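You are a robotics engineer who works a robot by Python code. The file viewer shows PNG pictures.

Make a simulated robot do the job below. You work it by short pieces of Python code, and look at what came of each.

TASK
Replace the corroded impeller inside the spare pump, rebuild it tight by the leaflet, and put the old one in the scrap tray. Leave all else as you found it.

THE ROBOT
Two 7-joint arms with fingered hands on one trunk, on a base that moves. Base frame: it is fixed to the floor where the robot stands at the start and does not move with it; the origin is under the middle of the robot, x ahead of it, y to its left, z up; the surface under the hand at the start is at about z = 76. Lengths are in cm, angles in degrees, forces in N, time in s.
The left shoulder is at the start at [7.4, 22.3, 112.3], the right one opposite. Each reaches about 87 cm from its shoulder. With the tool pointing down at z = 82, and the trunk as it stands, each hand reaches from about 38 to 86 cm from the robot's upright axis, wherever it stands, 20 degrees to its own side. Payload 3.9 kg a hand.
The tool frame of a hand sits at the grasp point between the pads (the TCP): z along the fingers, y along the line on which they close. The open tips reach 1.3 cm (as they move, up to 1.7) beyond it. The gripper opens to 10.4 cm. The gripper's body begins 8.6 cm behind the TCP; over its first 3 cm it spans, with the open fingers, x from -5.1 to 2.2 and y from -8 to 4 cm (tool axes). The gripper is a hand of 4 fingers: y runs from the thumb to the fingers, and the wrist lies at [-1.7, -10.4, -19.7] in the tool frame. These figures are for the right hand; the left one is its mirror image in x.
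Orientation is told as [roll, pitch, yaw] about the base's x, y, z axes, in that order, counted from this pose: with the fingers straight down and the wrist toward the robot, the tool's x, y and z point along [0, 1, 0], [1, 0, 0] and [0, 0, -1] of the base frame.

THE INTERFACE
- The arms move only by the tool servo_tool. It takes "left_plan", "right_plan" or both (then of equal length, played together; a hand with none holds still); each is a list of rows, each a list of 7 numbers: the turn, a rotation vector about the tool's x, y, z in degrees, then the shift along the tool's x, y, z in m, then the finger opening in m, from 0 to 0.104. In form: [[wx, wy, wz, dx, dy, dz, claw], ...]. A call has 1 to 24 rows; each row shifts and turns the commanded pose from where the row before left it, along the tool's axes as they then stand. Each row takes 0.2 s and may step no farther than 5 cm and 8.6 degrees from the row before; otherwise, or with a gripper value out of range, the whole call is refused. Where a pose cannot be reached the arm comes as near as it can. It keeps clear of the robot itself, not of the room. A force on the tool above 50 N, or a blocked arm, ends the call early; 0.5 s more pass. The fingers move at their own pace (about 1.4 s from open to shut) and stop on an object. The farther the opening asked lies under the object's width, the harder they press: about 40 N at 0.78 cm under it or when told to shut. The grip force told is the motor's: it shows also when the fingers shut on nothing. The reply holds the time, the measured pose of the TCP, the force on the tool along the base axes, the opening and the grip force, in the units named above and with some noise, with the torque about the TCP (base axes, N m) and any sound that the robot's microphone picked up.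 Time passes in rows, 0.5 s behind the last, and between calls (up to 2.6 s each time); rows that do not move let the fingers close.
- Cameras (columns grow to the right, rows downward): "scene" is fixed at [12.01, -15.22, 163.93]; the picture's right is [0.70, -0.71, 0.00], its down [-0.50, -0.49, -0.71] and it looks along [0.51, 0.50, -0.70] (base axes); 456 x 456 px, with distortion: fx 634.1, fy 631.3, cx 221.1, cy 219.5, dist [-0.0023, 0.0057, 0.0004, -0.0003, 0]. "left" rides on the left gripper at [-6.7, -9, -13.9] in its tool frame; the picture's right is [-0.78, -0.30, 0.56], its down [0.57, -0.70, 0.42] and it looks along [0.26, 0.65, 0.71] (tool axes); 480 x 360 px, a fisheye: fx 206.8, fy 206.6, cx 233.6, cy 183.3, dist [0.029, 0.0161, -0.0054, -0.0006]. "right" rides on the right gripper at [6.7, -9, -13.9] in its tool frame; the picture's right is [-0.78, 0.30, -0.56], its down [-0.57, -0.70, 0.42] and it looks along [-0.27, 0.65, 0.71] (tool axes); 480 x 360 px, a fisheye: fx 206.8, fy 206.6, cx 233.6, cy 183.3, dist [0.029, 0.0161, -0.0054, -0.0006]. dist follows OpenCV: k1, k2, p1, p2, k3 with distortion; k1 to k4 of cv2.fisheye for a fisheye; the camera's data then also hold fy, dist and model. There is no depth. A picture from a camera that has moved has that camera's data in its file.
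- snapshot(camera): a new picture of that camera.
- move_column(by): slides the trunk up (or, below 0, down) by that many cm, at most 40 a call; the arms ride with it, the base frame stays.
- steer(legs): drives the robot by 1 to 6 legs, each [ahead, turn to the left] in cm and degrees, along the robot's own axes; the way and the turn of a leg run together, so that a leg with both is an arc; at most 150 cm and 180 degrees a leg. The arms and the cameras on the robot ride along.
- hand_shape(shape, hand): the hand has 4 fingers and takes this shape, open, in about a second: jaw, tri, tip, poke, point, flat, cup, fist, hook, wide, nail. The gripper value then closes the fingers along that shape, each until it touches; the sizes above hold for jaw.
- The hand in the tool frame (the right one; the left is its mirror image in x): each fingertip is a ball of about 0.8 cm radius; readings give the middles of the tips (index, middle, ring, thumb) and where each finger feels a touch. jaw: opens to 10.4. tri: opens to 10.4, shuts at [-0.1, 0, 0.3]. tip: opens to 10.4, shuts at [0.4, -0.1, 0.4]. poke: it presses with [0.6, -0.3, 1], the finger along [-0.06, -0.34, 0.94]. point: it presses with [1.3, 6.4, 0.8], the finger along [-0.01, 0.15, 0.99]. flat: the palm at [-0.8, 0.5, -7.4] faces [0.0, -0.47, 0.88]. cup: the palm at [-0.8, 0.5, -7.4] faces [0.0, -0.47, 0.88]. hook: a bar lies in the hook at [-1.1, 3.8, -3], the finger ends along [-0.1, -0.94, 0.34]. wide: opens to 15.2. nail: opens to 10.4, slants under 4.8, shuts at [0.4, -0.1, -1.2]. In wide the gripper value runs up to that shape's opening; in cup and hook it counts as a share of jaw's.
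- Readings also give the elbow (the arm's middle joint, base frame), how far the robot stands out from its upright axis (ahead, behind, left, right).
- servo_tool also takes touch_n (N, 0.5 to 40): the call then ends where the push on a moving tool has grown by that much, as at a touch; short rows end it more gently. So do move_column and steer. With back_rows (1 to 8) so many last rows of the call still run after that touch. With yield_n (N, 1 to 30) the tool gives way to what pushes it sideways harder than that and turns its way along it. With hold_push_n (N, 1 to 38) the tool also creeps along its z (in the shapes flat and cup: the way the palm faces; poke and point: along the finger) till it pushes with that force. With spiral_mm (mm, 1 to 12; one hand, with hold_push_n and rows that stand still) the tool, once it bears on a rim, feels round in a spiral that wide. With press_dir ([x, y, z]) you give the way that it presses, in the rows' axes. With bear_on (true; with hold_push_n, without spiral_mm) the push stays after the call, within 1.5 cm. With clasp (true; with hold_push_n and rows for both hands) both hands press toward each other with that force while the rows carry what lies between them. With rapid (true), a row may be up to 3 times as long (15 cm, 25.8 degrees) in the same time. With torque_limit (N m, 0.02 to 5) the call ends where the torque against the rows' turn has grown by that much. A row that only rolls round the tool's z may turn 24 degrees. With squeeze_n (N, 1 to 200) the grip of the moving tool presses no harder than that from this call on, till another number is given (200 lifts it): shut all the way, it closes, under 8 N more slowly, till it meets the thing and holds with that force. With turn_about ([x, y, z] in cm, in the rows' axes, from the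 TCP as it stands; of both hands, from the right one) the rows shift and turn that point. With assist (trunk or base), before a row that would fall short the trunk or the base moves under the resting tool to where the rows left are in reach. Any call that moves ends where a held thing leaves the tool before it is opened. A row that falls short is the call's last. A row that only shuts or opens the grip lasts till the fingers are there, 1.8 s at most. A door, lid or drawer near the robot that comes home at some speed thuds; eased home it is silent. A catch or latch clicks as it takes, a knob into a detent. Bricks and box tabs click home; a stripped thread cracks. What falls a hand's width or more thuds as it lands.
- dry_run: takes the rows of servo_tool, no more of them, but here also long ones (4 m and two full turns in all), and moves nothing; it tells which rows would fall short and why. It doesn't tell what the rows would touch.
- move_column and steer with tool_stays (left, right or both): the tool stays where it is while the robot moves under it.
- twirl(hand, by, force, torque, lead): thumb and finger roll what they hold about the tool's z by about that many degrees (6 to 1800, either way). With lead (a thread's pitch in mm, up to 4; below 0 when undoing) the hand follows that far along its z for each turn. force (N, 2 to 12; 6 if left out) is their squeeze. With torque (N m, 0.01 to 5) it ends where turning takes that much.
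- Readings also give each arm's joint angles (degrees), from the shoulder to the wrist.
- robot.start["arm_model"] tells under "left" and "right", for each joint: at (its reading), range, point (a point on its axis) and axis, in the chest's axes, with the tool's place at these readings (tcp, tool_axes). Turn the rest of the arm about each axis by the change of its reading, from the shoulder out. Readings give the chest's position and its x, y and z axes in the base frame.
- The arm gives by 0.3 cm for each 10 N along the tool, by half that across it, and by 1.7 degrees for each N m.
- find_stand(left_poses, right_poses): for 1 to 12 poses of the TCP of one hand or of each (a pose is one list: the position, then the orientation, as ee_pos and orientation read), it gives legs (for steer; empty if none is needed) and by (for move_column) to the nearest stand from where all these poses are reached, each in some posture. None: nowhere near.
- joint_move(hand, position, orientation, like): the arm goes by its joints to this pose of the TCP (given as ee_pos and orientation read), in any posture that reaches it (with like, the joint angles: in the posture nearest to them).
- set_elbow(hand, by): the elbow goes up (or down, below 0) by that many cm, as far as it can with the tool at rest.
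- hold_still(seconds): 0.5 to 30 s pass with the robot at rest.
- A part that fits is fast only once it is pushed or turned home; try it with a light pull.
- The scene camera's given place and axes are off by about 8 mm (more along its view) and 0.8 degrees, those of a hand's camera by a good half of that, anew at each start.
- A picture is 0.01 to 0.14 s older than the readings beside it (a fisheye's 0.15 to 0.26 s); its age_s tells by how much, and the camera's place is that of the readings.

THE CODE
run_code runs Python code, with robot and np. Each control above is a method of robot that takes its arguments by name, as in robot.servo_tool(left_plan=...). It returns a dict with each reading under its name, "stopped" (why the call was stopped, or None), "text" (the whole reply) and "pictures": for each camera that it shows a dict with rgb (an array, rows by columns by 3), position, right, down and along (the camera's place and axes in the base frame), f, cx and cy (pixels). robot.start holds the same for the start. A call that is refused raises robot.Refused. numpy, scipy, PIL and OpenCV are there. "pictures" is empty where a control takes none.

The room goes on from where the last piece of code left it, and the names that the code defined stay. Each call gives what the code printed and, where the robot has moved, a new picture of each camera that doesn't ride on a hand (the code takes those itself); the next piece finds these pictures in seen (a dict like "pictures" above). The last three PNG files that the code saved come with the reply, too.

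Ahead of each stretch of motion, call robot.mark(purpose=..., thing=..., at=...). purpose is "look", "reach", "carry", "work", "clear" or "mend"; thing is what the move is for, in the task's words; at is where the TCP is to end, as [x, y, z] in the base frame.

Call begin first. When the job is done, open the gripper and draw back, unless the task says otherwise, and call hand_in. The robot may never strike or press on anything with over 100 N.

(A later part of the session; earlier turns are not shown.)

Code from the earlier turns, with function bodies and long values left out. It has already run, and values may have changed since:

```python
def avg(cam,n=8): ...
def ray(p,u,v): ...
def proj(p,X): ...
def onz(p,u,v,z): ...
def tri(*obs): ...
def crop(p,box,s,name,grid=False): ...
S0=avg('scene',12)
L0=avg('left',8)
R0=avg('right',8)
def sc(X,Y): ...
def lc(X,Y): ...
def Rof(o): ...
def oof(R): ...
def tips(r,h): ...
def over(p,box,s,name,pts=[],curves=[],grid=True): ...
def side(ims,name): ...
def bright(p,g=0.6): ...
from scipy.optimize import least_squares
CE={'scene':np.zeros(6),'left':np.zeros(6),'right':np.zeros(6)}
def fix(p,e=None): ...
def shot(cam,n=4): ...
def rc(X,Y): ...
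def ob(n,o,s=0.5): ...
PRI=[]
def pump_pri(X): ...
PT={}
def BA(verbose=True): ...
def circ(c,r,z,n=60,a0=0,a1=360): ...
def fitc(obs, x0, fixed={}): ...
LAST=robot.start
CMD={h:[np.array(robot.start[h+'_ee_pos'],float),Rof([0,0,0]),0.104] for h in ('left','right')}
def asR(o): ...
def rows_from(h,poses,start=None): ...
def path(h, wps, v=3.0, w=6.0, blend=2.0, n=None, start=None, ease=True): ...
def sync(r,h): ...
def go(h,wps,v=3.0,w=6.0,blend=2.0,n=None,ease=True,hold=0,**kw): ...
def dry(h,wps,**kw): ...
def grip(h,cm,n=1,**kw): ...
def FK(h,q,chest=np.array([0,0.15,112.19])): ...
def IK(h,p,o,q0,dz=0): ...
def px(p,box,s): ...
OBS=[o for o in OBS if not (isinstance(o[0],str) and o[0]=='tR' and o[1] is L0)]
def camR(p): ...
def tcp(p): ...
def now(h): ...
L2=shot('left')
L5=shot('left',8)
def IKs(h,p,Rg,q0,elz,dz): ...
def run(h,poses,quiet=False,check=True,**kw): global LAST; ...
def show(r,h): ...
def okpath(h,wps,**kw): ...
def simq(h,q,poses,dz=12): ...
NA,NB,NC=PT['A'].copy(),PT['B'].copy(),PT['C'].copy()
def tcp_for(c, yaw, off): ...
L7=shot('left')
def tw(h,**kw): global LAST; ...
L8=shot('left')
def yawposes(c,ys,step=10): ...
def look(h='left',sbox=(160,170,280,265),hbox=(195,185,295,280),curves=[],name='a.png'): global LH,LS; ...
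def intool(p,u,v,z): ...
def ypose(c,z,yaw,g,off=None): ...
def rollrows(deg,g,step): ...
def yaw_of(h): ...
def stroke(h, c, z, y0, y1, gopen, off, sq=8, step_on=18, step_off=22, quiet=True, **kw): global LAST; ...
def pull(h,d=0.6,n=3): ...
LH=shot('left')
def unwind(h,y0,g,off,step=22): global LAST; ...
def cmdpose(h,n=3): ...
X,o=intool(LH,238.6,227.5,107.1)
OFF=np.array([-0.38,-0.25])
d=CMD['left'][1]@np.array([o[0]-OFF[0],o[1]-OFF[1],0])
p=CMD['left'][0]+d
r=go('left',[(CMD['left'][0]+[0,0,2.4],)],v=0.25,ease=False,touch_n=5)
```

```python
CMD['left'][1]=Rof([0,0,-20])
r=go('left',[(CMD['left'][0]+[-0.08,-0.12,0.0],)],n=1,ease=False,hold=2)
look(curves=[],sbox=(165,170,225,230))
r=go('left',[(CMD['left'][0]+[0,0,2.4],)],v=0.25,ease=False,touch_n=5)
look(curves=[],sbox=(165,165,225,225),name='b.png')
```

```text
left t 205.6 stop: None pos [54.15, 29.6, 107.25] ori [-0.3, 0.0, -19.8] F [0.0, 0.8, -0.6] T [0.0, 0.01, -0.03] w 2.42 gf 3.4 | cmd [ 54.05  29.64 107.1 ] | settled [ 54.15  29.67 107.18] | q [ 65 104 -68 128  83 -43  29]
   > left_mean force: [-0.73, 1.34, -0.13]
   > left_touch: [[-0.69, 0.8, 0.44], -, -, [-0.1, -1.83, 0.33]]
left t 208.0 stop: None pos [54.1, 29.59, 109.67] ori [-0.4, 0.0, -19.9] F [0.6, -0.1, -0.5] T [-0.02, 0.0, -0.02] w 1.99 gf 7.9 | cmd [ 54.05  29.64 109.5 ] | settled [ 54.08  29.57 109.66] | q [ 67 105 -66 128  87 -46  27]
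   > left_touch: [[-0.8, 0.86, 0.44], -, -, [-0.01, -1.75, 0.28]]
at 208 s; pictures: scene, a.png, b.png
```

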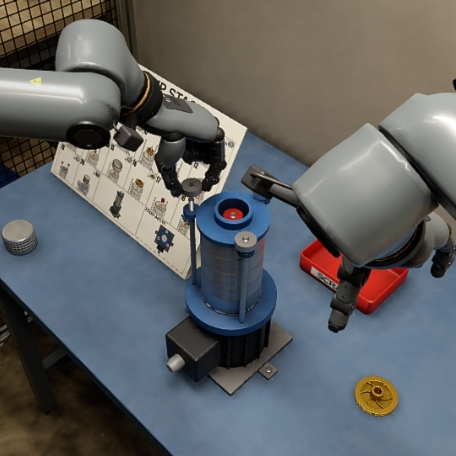

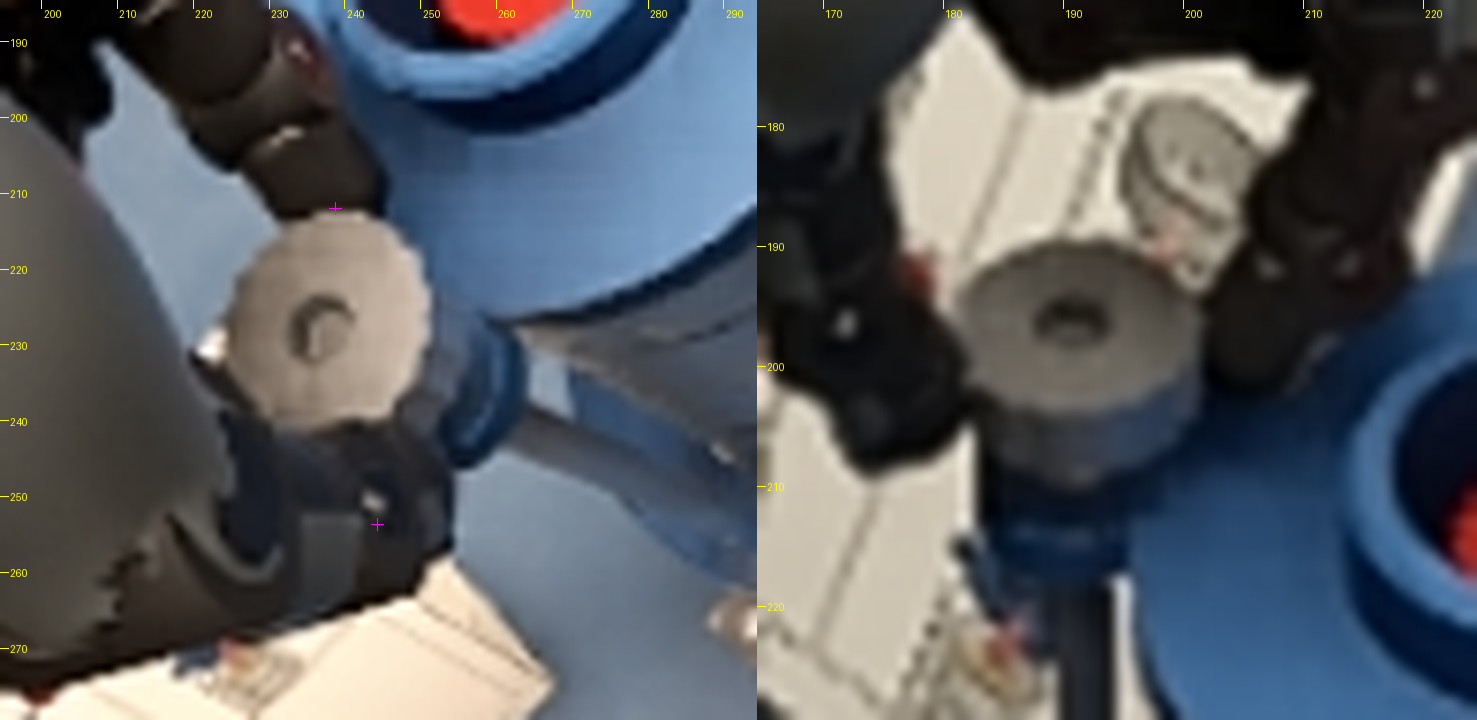

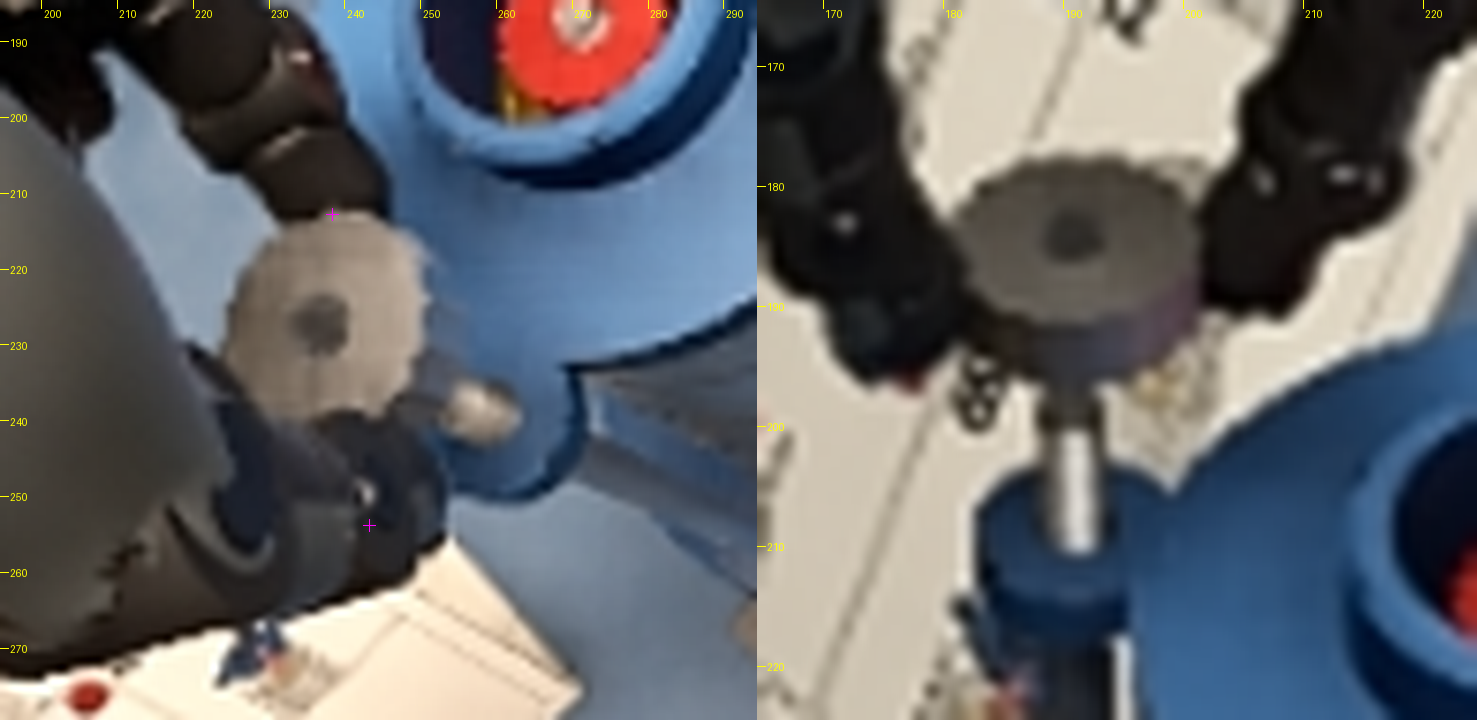

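```python
STORE={}
def setdown(h,name,xy,z,via,gopen,yaw=None,v=3.6,tn=2.0,above=0.8):
    robot.mark(purpose='carry',thing=name,at=[float(xy[0]),float(xy[1]),float(z)])
    r=go(h,via+[([*xy,z+5],yaw),([*xy,z+above],yaw)],v=v,blend=3)
    if r['stopped']: return r
    r=go(h,[([*xy,z-0.9],)],v=0.25,ease=False,touch_n=tn)
    STORE[name]=dict(pos=np.array(r[h+'_ee_pos']),R=Rof(r[h+'_orientation']),tips=np.array(r[h+'_fingertips']),touch=r.get(h+'_touch'),pic=shot(h),hand=h)
    return r
PIC_A=LH
r=setdown('left','thumb nut A',[53,59],77.45,[([54.05,29.64,111],),([52,40,110],),([52,56,92],)],3.6)
look(sbox=(20,170,130,260))
```

```text
left t 211.7 stop: None pos [52.89, 59.33, 78.37] ori [-0.4, 0.0, -19.9] F [-0.1, -0.5, 0.2] T [-0.02, 0.04, 0.0] w 1.96 gf 2.9 | cmd [53.   59.   78.25] | settled [52.76 59.33 78.3 ] | q [ 37  74 -66  52 142 -37 -67]
   > left_touch: [[-0.77, 0.96, 0.42], -, -, [-0.02, -1.7, 0.33]]
left t 213.4 stop: stopped in row 6 (left hand): the force on the tool changed by as much as was asked; the commanded pose now lies on the row's line, as far along as the tool got pos [53.05, 59.04, 77.41] ori [-0.4, 0.0, -19.9] F [0.7, 0.1, -0.6] T [0.0, 0.01, 0.01] w 2.16 gf 4.3 | cmd [53.05 59.04 77.41] | settled [52.88 59.13 77.25] | q [ 36  72 -65  50 141 -37 -67]
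   > left_touch: [[-0.75, 0.84, 0.34], -, -, [0.01, -1.7, 0.28]]
   > stopped in row 6 (left hand): the force on the tool changed by as much as was asked; the commanded pose now lies on the row's line, as far along as the tool got
at 213 s; pictures: scene, a.png
```

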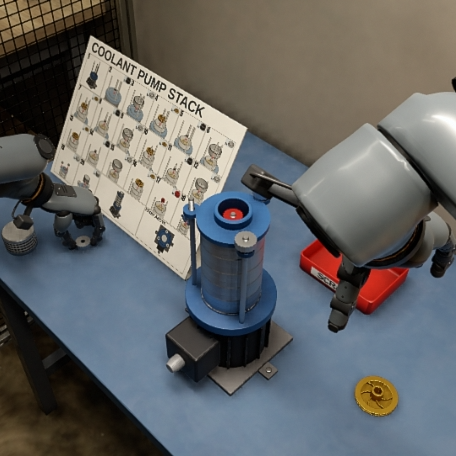

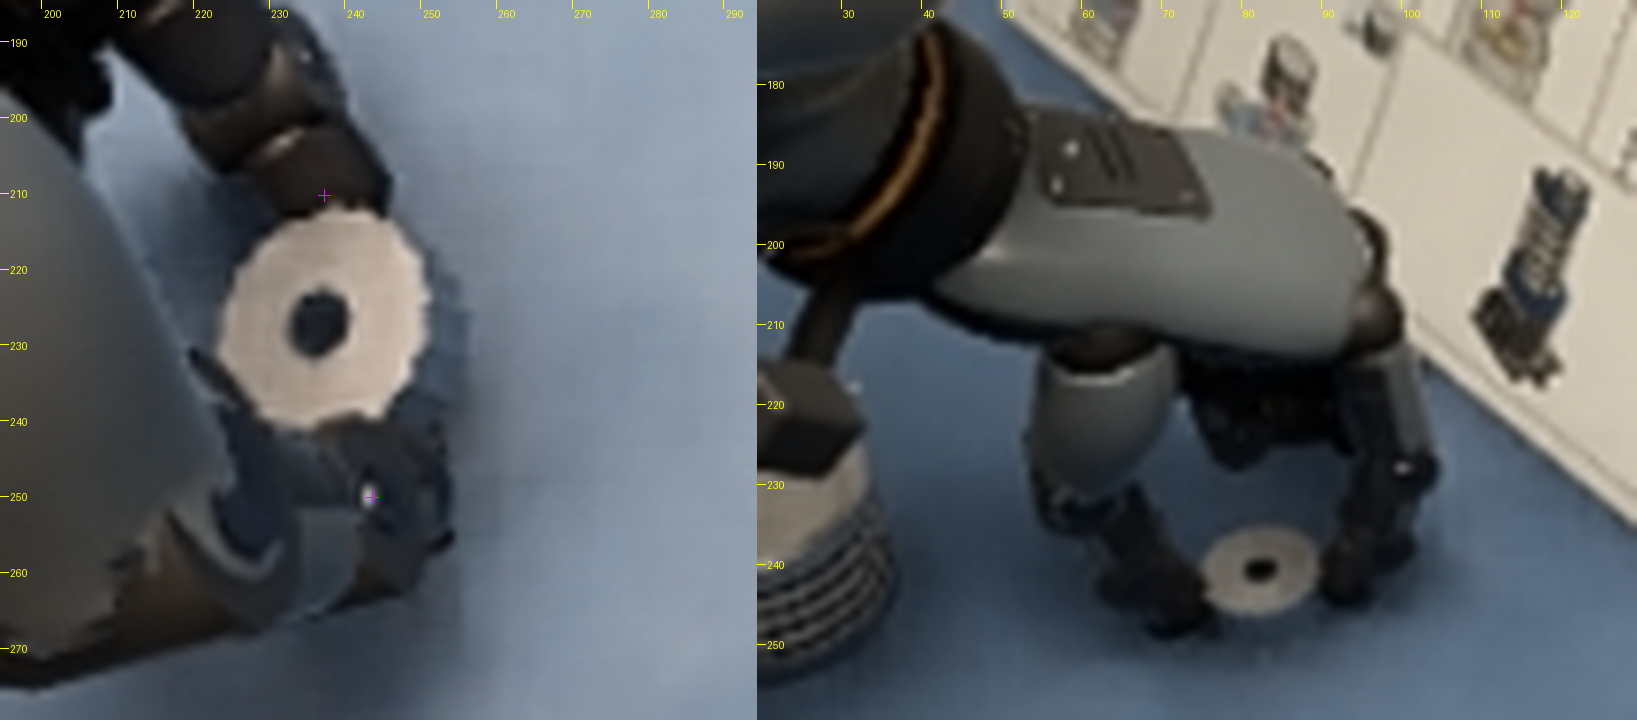

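```python
def release(h,name,g,nxt):
    robot.mark(purpose='clear',thing=name,at=[float(x) for x in CMD[h][0]+[0,0,5]])
    r=grip(h,g,quiet=True); STORE[name]['pic_open']=shot(h); return r
CMD['left'][1]=Rof([0,0,-20])
release('left','thumb nut A',3.6,None)
p=CMD['left'][0]; OFF=np.array([-0.4,-0.25])
t=tcp_for(NB,-72,OFF)
robot.mark(purpose='reach',thing='thumb nut (near right)',at=[*map(float,t),106.6])
r=go('left',[(p+[0,0,6],),([50,48,102],-30),([50,34,112],-55),([*t,111.5],-72,3.6),([*t,108.8],-72,3.6)],v=3.8,blend=3)
print(r['left_elbow'])
look(curves=[circ(NB,1.4,106.68,24)],sbox=(195,190,295,280),hbox=(205,185,305,280))
```

```text
left t 218.7 stop: None pos [54.42, 19.58, 108.97] ori [-0.2, -0.1, -71.8] F [-0.9, 0.4, 0.2] T [0.0, 0.02, 0.0] w 3.55 gf 0.1 | cmd [ 54.16  19.55 108.8 ] | settled [ 54.38  19.69 108.87] | q [ 66  84 -56 112 117 -60 -32]
[22.14, 47.31, 128.76]
at 219 s; pictures: scene, a.png
```

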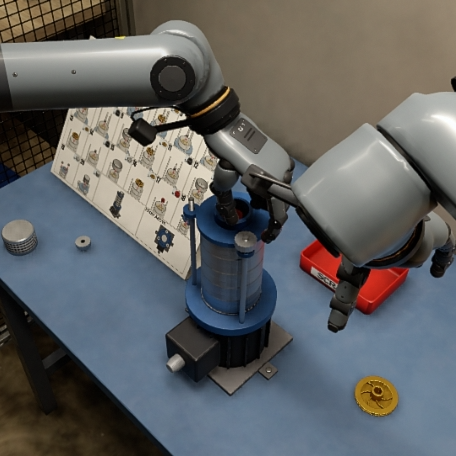

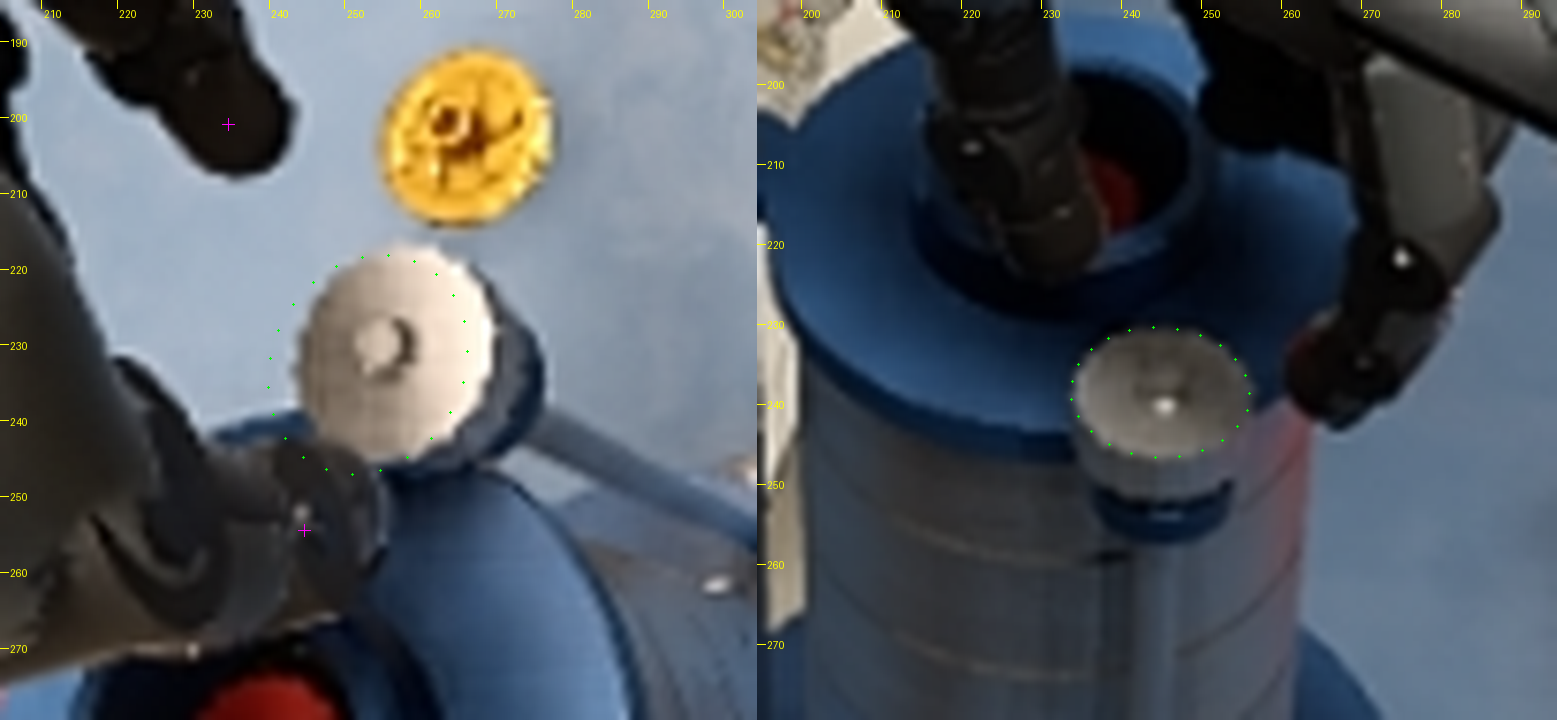

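```python
def toolray(p,u,v):
    a,R=tcp(p); o,d=ray(fix(p),u,v); return R.T@(o-a),R.T@d
def tooly(p,u,v,zt):
    o,d=toolray(p,u,v); return o+d*(zt-o[2])/d[2]
print('held nut',tooly(PIC_A,236.9,227.4,-0.05),tooly(PIC_A,236.9,227.4,-0.15))
LB=LH
o=tooly(LB,256.7,231.2,108.92-106.68); print('B in tool',o)
print('B world',np.array(r['left_ee_pos'])+Rof(r['left_orientation'])@o, now('left')[0]+now('left')[1]@o)
print('scene',onz(fix(LS),245.1,238.5,106.68), cmdpose('left',1))
print('hub',onz(fix(LB),264.0,200.5,78.0))
```

```text
held nut [-0.34 -0.14 -0.05] [-0.38 -0.2  -0.15]
B in tool [-1.04 -0.28  2.24]
B world [ 53.34  19.52 106.73] [ 53.3   19.63 106.63]
scene [ 53.72  19.65 106.68] [[ 54.16  19.56 108.81]]
hub [64.32  0.87 78.  ]
at 219 s; pictures: scene
```

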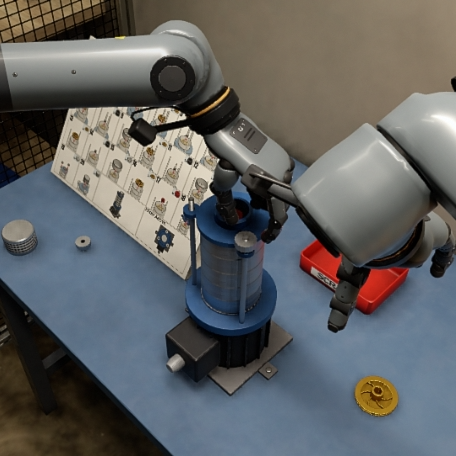

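```python
allp=[PT[n] for n in PT]
over(fix(LB),(150,80,470,360),4.5,'a.png',pts=allp)
over(fix(L7),(220,70,460,330),5,'b.png',pts=allp)
```

```text
at 219 s; pictures: a.png, b.png
```

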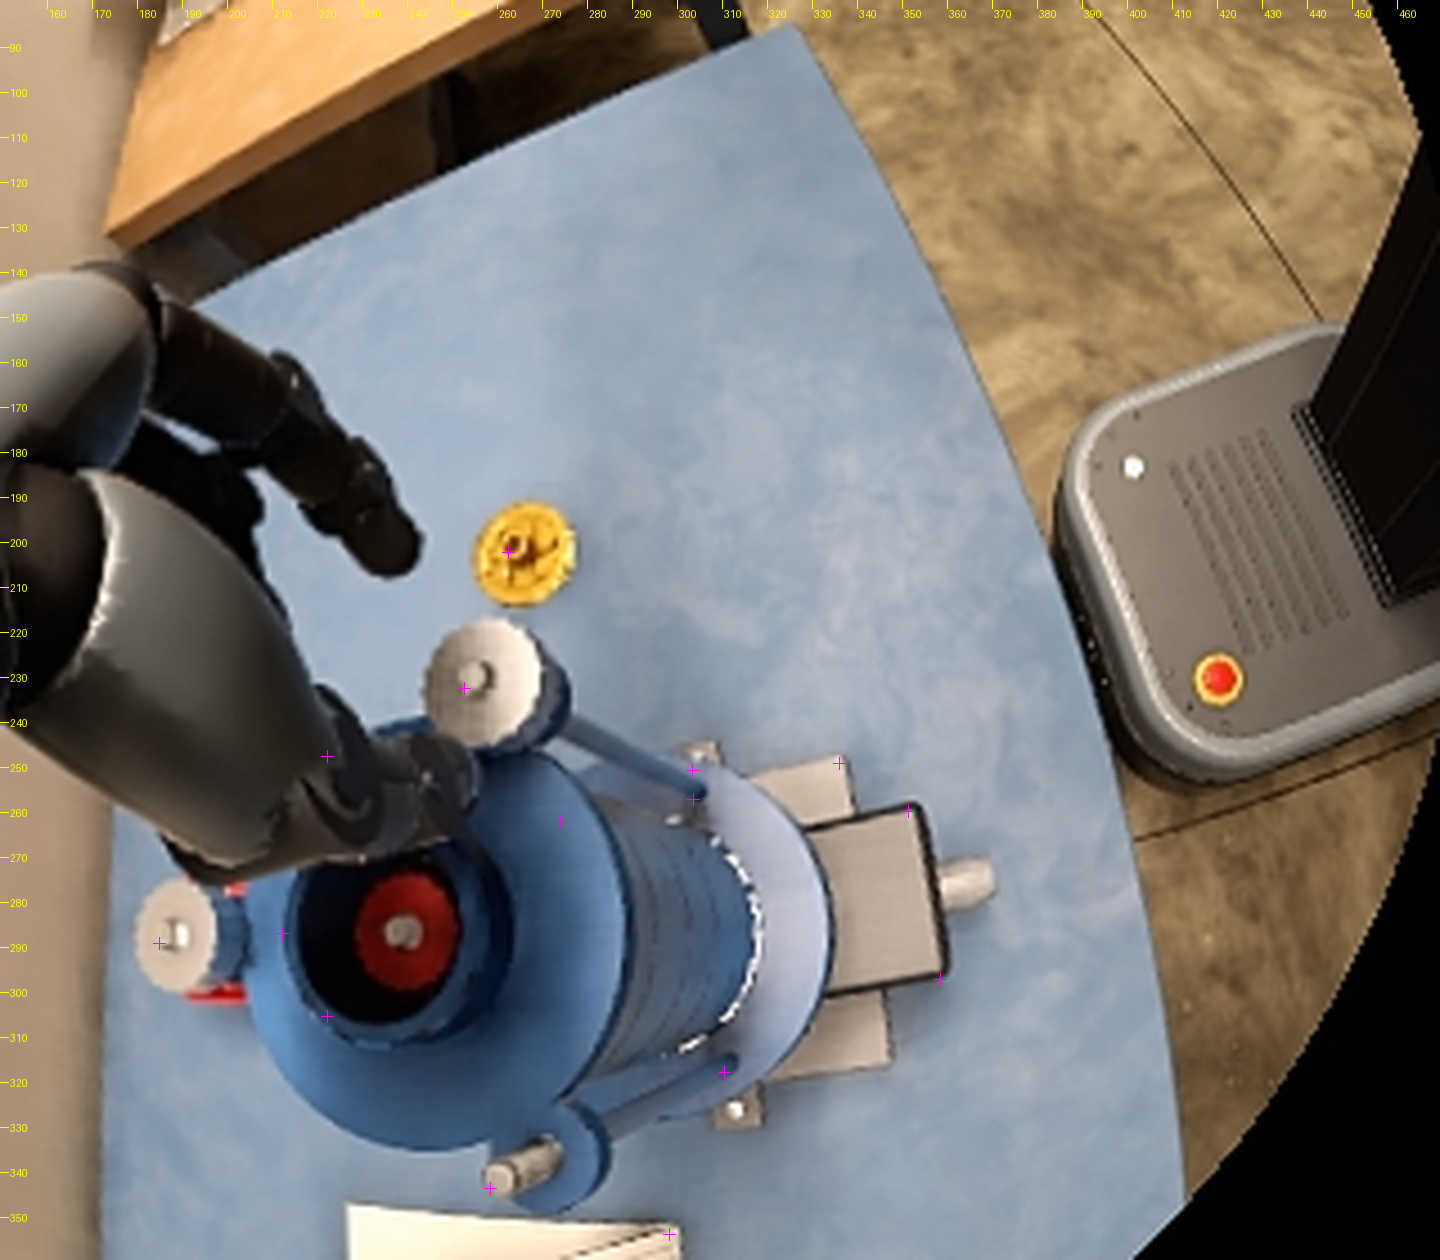

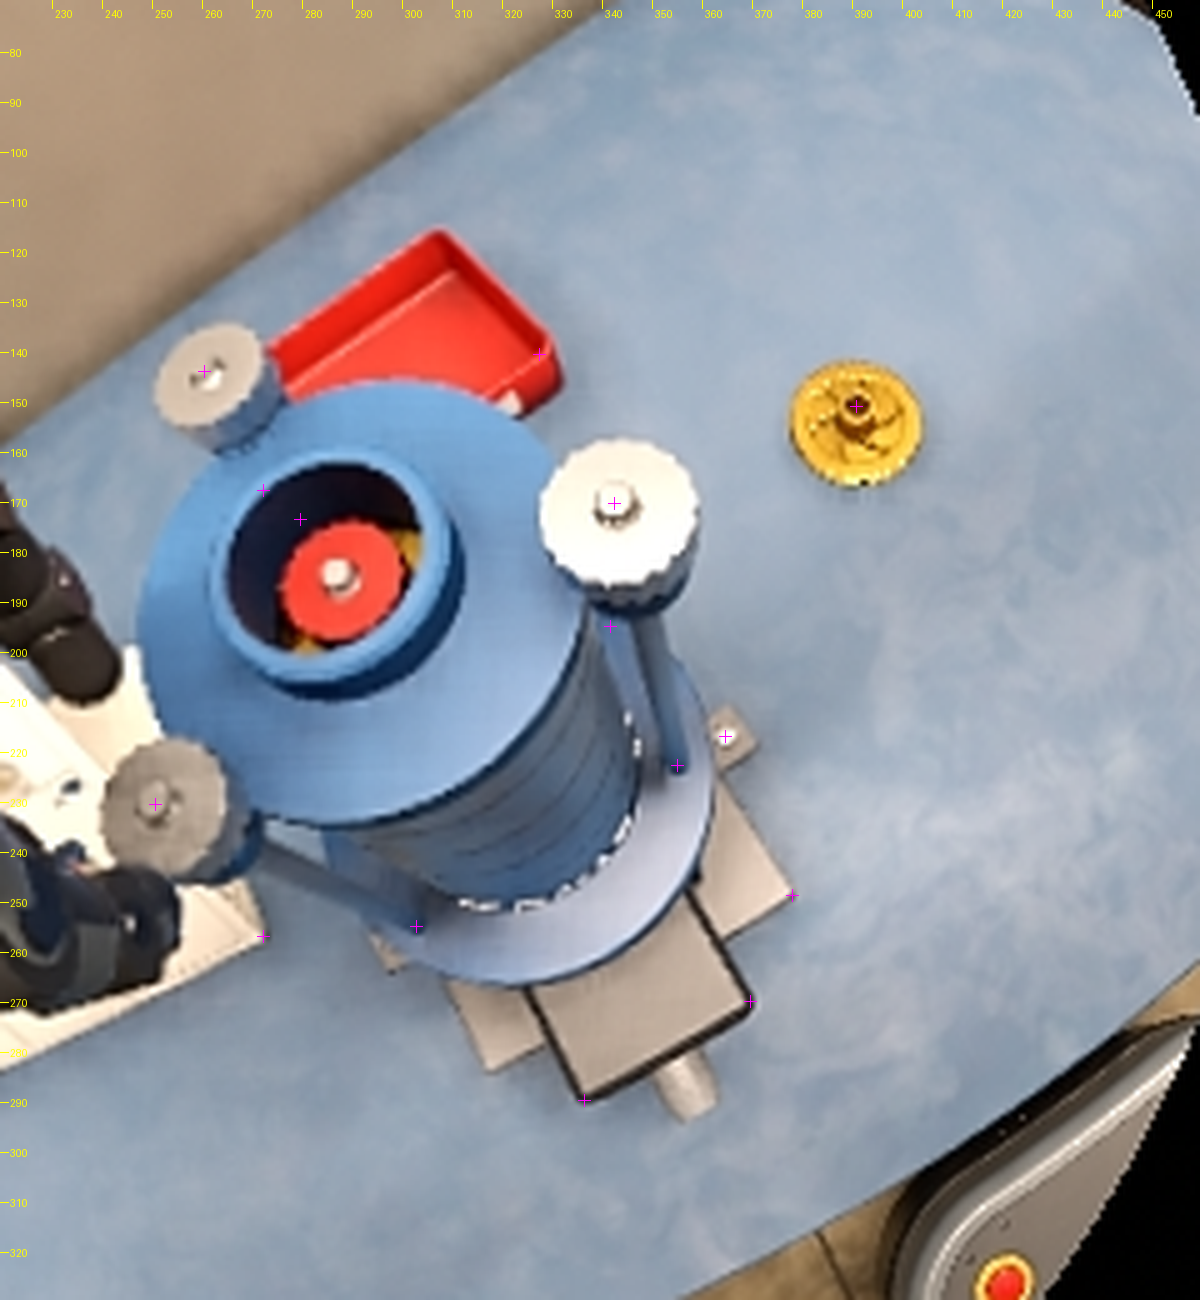

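```python
f=px(LB,(150,80),4.5)
for n,o in [('B',f(483,684)),('C',f(177,936)),('rA',f(498,1181)),('sh',f(402,933)),('fB',f(697,790)),('fA',f(729,1062)),('pNR',f(845,755)),('pNL',f(893,1063)),('bNR',f(917,806)),('bNL',f(946,970)),('tL',f(736,1110)),('hub',f(515,545)),('lBR',f(680,1226)),('tNR',f(793,27)),('es',f(1218,679)),('wl',f(1133,467))]: ob(n,o)
f=px(L7,(220,70),5)
for n,o in [('A',f(164,807)),('B',f(618,513)),('C',f(209,375)),('sh',f(336,573)),('fA',f(414,925)),('fB',f(676,765)),('tR',f(725,737)),('pNR',f(793,895)),('pNL',f(491,1072)),('bNL',f(586,1100)),('bNR',f(752,1010)),('hub',f(857,405)),('lBR',f(270,937)),('es',f(1004,1287))]: ob(n,o)
for n,o in [('pNL',lc(402,1030)),('tL',lc(277,905)),('es',(L0,427.75,286.25)),('es',(R0,66.25,327.75)),('wl',(R0,114.75,352.25)),('tNR',(R0,235.7,357.7))]: ob(n,o,0.6)
f=px(L2,(170,130),5)
for n,o in [('B',f(594,720)),('C',f(423,241)),('tR',f(926,689)),('pFR',f(909,510)),('pNR',f(872,865)),('bNL',f(540,915)),('bNR',f(718,952))]: ob(n,o)
ob('A',(L8,239.2,228.3)); ob('lBR',(L5,455,192.5),0.8)
ob('sh',(S0,232.4,213.3)); ob('sh',(R0,70.6,115.2),0.8)
TOOLOBS=[('left',PIC_A,np.array([-0.35,-0.45,-0.15]),236.9,227.4,1.0)]
PRI.append(lambda X:list((X['rA'][:2]-X['A'][:2])/0.03)+list((X['sh'][:2]-(X['A']+X['B']+X['C'])[:2]/3)/0.03)+[(X['pNL'][2]-X['pNR'][2])/0.05,(X['tL'][2]-X['tR'][2])/0.05,(X['tNR'][2]-75.9)/0.15,(X['rA'][2]-X['A'][2]-0.3)/0.1])
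PE={}
def BA(verbose=True):
    names=sorted({o[0] for o in OBS if isinstance(o[0],str)})
    for n in names:
        if n not in PT:
            ol=[(fix(o[1]),o[2],o[3]) for o in OBS if isinstance(o[0],str) and o[0]==n]
            PT[n]=tri(*ol)[0] if len(ol)>1 else onz(*ol[0],107)
    cams=['scene','left','right']
    pics={id(o[1]):o[1] for o in OBS}; hp=[k for k,p in pics.items() if p['cam']!='scene']
    sig=np.array([.5,.5,.8,.5,.5,.5]+[.28,.28,.4,.28,.28,.28]*2)
    ps=np.tile([.09,.09,.09,.12,.12,.12],len(hp)); nb=18+3*len(names)
    x0=np.concatenate([CE[c] for c in cams]+[PT[n] for n in names]+[np.zeros(6*len(hp))])
    grp={k:[o for o in OBS if id(o[1])==k] for k in pics}
    def res(x,show=False):
        E={c:x[6*i:6*i+6] for i,c in enumerate(cams)}
        X={n:x[18+3*i:21+3*i] for i,n in enumerate(names)}
        r=[]
        for k,p in pics.items():
            e=E[p['cam']]; e2=e+(x[nb+6*hp.index(k):nb+6*hp.index(k)+6] if k in hp else 0)
            g=grp[k]; d=proj(fix(p,e2),[X[o[0]] if isinstance(o[0],str) else o[0] for o in g])-np.array([[o[2],o[3]] for o in g])
            s=np.array([o[4] for o in g])[:,None]
            if show:
                for o,dd in zip(g,d):
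                    if np.abs(dd).max()>2.2*o[4]: print('  outlier',o[0],p['cam'],dd)
            r+=list((d/s).ravel())
        for h,p,xt,u,v,s in TOOLOBS:
            a,R=tcp(p); d=proj(fix(p,E[h]),a+R@xt)[0]-[u,v]; r+=list(d/s)
            if show: print('  tool',d)
        for f in PRI: r+=list(f(X))
        return np.concatenate([r,x[:18]/sig,x[nb:]/ps])
    s=least_squares(res,x0,loss='soft_l1',f_scale=2)
    sd=np.sqrt(np.diag(np.linalg.inv(s.jac.T@s.jac)))
    for i,c in enumerate(cams): CE[c]=s.x[6*i:6*i+6]
    for i,n in enumerate(names): PT[n]=s.x[18+3*i:21+3*i]
    if verbose:
        res(s.x,True); print('rms',np.sqrt(np.mean(s.fun**2)))
        for i,c in enumerate(cams): print(c,CE[c],sd[6*i:6*i+6])
        for i,n in enumerate(names): print(n,PT[n],sd[18+3*i:21+3*i])
        print(s.x[nb:].reshape(-1,6))
BA()
print('held nut',tooly(PIC_A,236.9,227.4,-0.15)); print('B in tool',tooly(LB,256.7,231.2,108.92-PT['B'][2]))
```

```text
outlier tNR right [-1.35  0.46]
  outlier tNR left [-1.33 -0.52]
  outlier bNR left [-0.13 -1.45]
  tool [1.37 1.01]
rms 0.6232802992529765
scene [ 0.48 -0.46 -0.79 -0.84  0.65  0.04] [0.26 0.27 0.29 0.18 0.18 0.15]
left [-0.18 -0.35 -0.32 -0.33  0.21 -0.18] [0.07 0.07 0.12 0.13 0.12 0.12]
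right [ 0.14  0.07 -0.09  0.1   0.13  0.  ] [0.14 0.13 0.16 0.17 0.17 0.17]
A [ 53.72  29.68 106.57] [0.07 0.07 0.13]
B [ 53.56  19.71 106.57] [0.07 0.07 0.13]
C [ 62.28  24.56 106.57] [0.09 0.07 0.13]
S [ 56.52  24.64 108.93] [0.08 0.07 0.14]
bNL [46.09 27.91 85.04] [0.09 0.09 0.21]
bNR [46.07 21.45 85.04] [0.09 0.08 0.21]
es [14.61 11.56 25.  ] [0.47 0.26 1.49]
fA [53.73 29.68 88.99] [0.08 0.08 0.19]
fB [53.59 19.67 88.99] [0.08 0.07 0.19]
hub [64.69  1.23 77.97] [0.16 0.13 0.29]
lBR [60.04 38.93 76.16] [0.14 0.12 0.28]
lTR [ 75.    38.77 102.3 ] [0.37 0.26 0.34]
pFR [63.87 17.14 76.63] [0.14 0.11 0.26]
pNL [49.26 31.97 76.64] [0.11 0.11 0.27]
pNR [49.07 17.3  76.63] [0.1  0.09 0.26]
rA [ 53.73  29.69 106.94] [0.08 0.07 0.16]
sh [ 56.52  24.65 105.54] [0.08 0.07 0.15]
tL [56.65 33.22 76.71] [0.15 0.13 0.31]
tNR [ 36.47 -35.02  75.84] [0.27 0.38 0.15]
tR [56.4  15.95 76.71] [0.12 0.1  0.3 ]
trNL [77.07 26.53 79.84] [2.2  1.38 2.97]
trNR [77.12 11.36 79.2 ] [1.07 0.4  1.45]
wl [ 15.37 -11.71  26.47] [0.65 0.65 2.03]
[[ 0.08  0.08 -0.03  0.02  0.12  0.04]
 [ 0.01  0.01 -0.    0.02  0.02  0.  ]
 [ 0.02  0.01  0.08 -0.02 -0.12  0.06]
 [-0.15 -0.03 -0.08 -0.04 -0.03 -0.11]
 [-0.   -0.01 -0.03 -0.06  0.06  0.01]
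 [-0.06 -0.01  0.04  0.01 -0.03  0.02]
 [-0.04 -0.1   0.02  0.05 -0.02  0.  ]
 [ 0.   -0.06  0.    0.03 -0.   -0.06]]
held nut [-0.26 -0.29 -0.15]
B in tool [-0.89 -0.34  2.35]
at 219 s; pictures: none, as the robot has not moved
```

```python
NA,NB,NC=PT['A'].copy(),PT['B'].copy(),PT['C'].copy(); AX=((NA+NB+NC)/3)[:2]
OFF=np.array([-0.36,-0.28])
cB=NB[:2].copy()
t=tcp_for(cB,-72,OFF)
r=go('left',[([*t,108.0],),([*t,106.5],)],v=0.8,blend=0.3,touch_n=4)
LB2=shot('left'); SB2=shot('scene')
if not r['stopped']:
    robot.mark(purpose='work',thing='thumb nut (near right)',at=[*map(float,t),107.0])
    turnsB=0
    for k in range(3):
        r=stroke('left',cB,106.5+0.1*turnsB,-72,28,3.3,OFF,sq=14 if k==0 else 8,step_on=12 if k==0 else 18); turnsB+=100/360
        if r['stopped']: break
LH=shot('left'); LS=shot('scene')
side([over(fix(LB2),(205,195,275,265),7,None),over(fix(LH),(205,195,275,265),7,None),over(fix(LS),(210,200,280,270),7,None)],'a.png')
```

```text
left t 220.1 stop: None pos [54.14, 19.48, 106.42] ori [-0.2, -0.2, -71.8] F [0.5, 0.0, 0.6] T [-0.01, -0.01, 0.01] w 3.53 gf 0.0 | cmd [ 53.99  19.55 106.5 ] | settled [ 54.05  19.57 106.44] | q [ 63  83 -57 113 115 -57 -33]
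t 223.5 [53.49, 20.11, 106.47] 28.3 F [-1.3, -0.1, -0.3] w 1.41 touch [[-0.74, 0.99, 0.4], None, None, [0.26, -1.49, 0.19]] [ 66  78 -68 134  52 -89 102]
t 228.7 [53.68, 20.21, 106.54] 28.0 F [-2.9, 0.0, -0.3] w 2.37 touch [[-0.63, 0.92, 0.33], None, None, [0.04, -1.76, 0.17]] [ 68  78 -69 134  52 -89 101]
t 234.3 [53.62, 20.18, 106.64] 28.1 F [-1.8, -1.4, 0.1] w 2.26 touch [[-0.65, 0.98, 0.39], None, None, [-0.08, -1.67, 0.28]] [ 70  78 -72 134  53 -88 102]
at 234 s; pictures: scene, a.png
```

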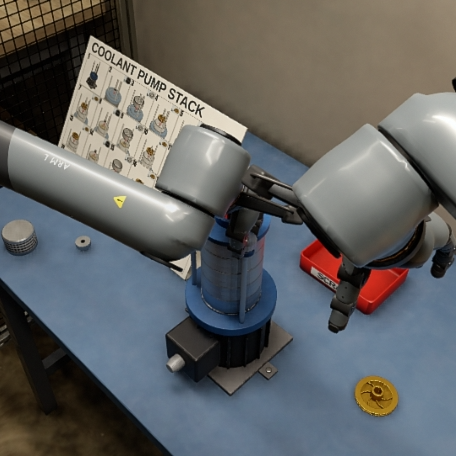

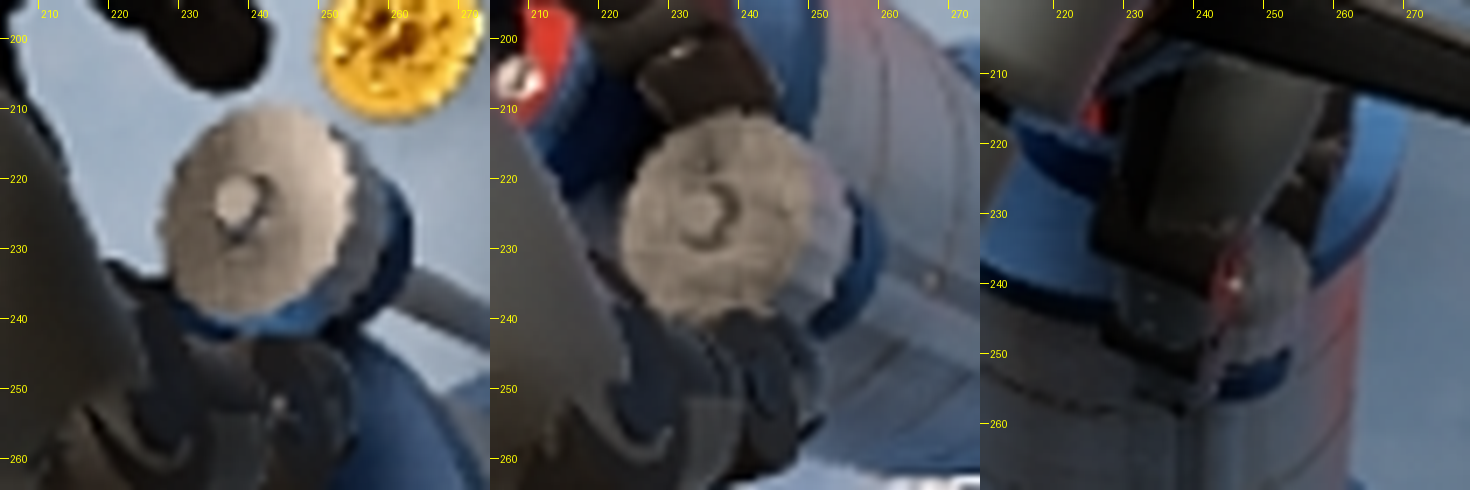

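```python
for k in range(11):
    r=stroke('left',cB,106.5+0.1*turnsB,-72,28,3.3,OFF); turnsB+=100/360
    if r['stopped']: break
print(turnsB)
r=unwind('left',-72,3.3,OFF)
look(curves=[circ(NB,1.4,106.57+0.42,24)],sbox=(220,215,275,265))
def col(p,u0,u1,v0,v1): return np.round(p['rgb'][v0:v1,u0:u1].astype(float).mean((1,2))).astype(int)
print(col(SB2,243,248,224,256)); print(col(LS,243,248,224,256)); print(proj(fix(LS),[[*NB[:2],106.57],[*NB[:2],107.57]]))
```

```text
t 240.1 [53.48, 20.23, 106.69] 28.1 F [-2.0, 1.7, 0.0] w 2.27 touch [[-0.68, 1.03, 0.34], None, None, [0.13, -1.65, 0.3]] [ 71  79 -72 134  53 -87 102]
t 245.3 [53.46, 20.18, 106.71] 27.9 F [-1.0, 0.8, 0.7] w 2.32 touch [[-0.66, 1.15, 0.42], None, None, [-0.03, -1.59, 0.19]] [ 72  79 -73 134  53 -87 103]
t 251.1 [53.66, 20.15, 106.72] 28.1 F [-1.1, 0.0, 0.2] w 2.23 touch [[-0.81, 0.89, 0.34], None, None, [-0.05, -1.82, 0.3]] [ 72  79 -74 134  53 -86 103]
t 256.6 [53.62, 20.18, 106.76] 27.9 F [-0.7, 2.1, 0.4] w 2.09 touch [[-0.63, 1.02, 0.43], None, None, [-0.21, -1.7, 0.22]] [ 75  80 -76 134  54 -86 103]
t 262.1 [53.52, 20.24, 106.69] 27.9 F [-1.9, -0.9, 0.7] w 2.15 touch [[-0.64, 1.04, 0.32], None, None, [0.12, -1.62, 0.31]] [ 76  80 -78 134  55 -85 103]
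t 267.9 [53.53, 20.01, 106.73] 28.1 F [-0.9, -1.2, 0.2] w 2.09 touch [[-0.59, 0.95, 0.38], None, None, [0.05, -1.53, 0.34]] [ 77  80 -79 134  55 -85 104]
t 273.3 [53.46, 20.35, 106.81] 27.9 F [-4.0, 3.1, 0.8] w 2.2 touch [[-0.73, 1.08, 0.38], None, None, [0.09, -1.45, 0.29]] [ 79  81 -81 134  55 -84 104]
t 279.1 [53.5, 20.32, 106.92] 27.9 F [-3.4, 3.2, -0.9] w 2.18 touch [[-0.82, 1.01, 0.35], None, None, [-0.14, -1.64, 0.27]] [ 80  81 -81 134  55 -84 104]
t 285.4 [53.59, 20.21, 107.01] 27.8 F [-1.4, 1.4, 0.4] w 1.8 touch [[-0.7, 0.94, 0.47], None, None, [-0.01, -1.72, 0.27]] [ 81  81 -82 134  56 -83 104]
t 290.9 [53.48, 20.12, 106.79] 27.7 F [-1.1, 2.3, -0.4] w 2.22 touch [[-0.6, 1.05, 0.34], None, None, [-0.11, -1.71, 0.21]] [ 82  81 -84 134  56 -83 105]
t 296.6 [53.64, 20.2, 106.93] 28.0 F [-2.8, 2.0, 0.5] w 2.14 touch [[-0.7, 0.85, 0.38], None, None, [0.1, -1.55, 0.33]] [ 83  81 -85 134  56 -82 105]
3.888888888888888
left t 299.5 stop: None pos [54.08, 19.46, 106.87] ori [0.0, -0.3, -72.1] F [0.5, -0.2, 0.6] T [-0.03, 0.02, 0.0] w 3.32 gf 0.1 | cmd [ 53.99  19.55 106.86] | settled [ 53.96  19.74 106.83] | q [ 80  86 -76 113 123 -52 -37]
[  3   3   2   2   2   0  11  51  64  60  61  72  91  92  69  53 100  89
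  81  84  90  95  99  77  66  67  68  70  39  17  47  24]
[  5   5   4   1  16  64  60  59  59  62  48  38  68  75  77  76  80  90
  97 109 105  65  63  66  67  69  40  14  17  43  28  27]
[[244.86 238.63]
 [245.13 233.17]]
at 300 s; pictures: scene, a.png
```

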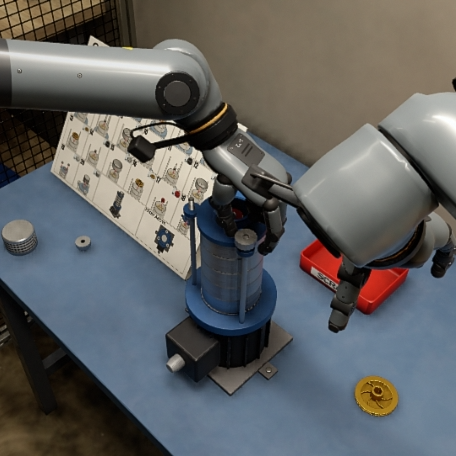

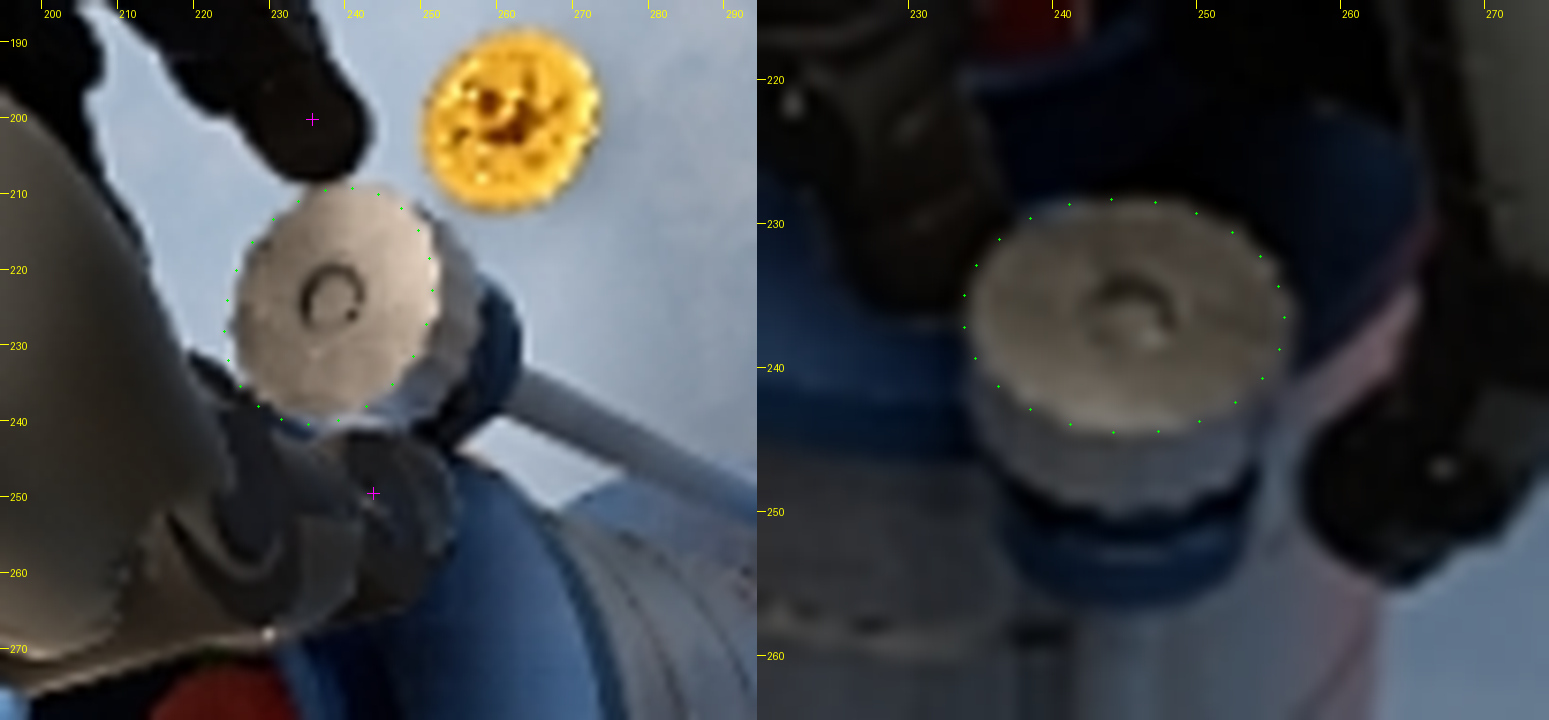

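```python
def twistlift(h,c,z0,dz,y0,y1,off,n=8,tn=6):
    ps=[ypose(c,z0+dz*t,y0+(y1-y0)*min(1,t*1.5),0,off) for t in np.linspace(0,1,n+1)[1:]]
    return run(h,ps,touch_n=tn)
r=stroke('left',cB,106.87,-72,5,3.3,OFF); turnsB+=77/360
r=twistlift('left',cB,106.87,2.3,5,25,OFF)
look(sbox=(210,195,285,265))
```

```text
t 302.0 [53.84, 20.19, 106.85] 4.8 F [-2.1, 5.9, 0.3] w 2.2 touch [[-0.91, 0.87, 0.32], None, None, [-0.08, -1.71, 0.26]] [ 83  89 -87 136  55 -63  82]
left t 303.3 stop: stopped in row 4 (left hand): the force on the tool changed by as much as was asked; the commanded pose now lies on the row's line, as far along as the tool got pos [53.6, 20.36, 107.1] ori [-0.3, -0.1, 12.0] F [-3.2, 3.4, -1.2] T [0.04, -0.04, -0.01] w 2.17 gf 7.8 | cmd [ 53.6   20.36 107.1 ] | settled [ 53.6   20.31 106.97] | q [ 83  87 -86 136  55 -70  90]
   > left_touch: [[-0.97, 0.94, 0.35], -, -, [-0.31, -1.6, 0.25]]
   > stopped in row 4 (left hand): the force on the tool changed by as much as was asked; the commanded pose now lies on the row's line, as far along as the tool got
at 303 s; pictures: scene, a.png
```

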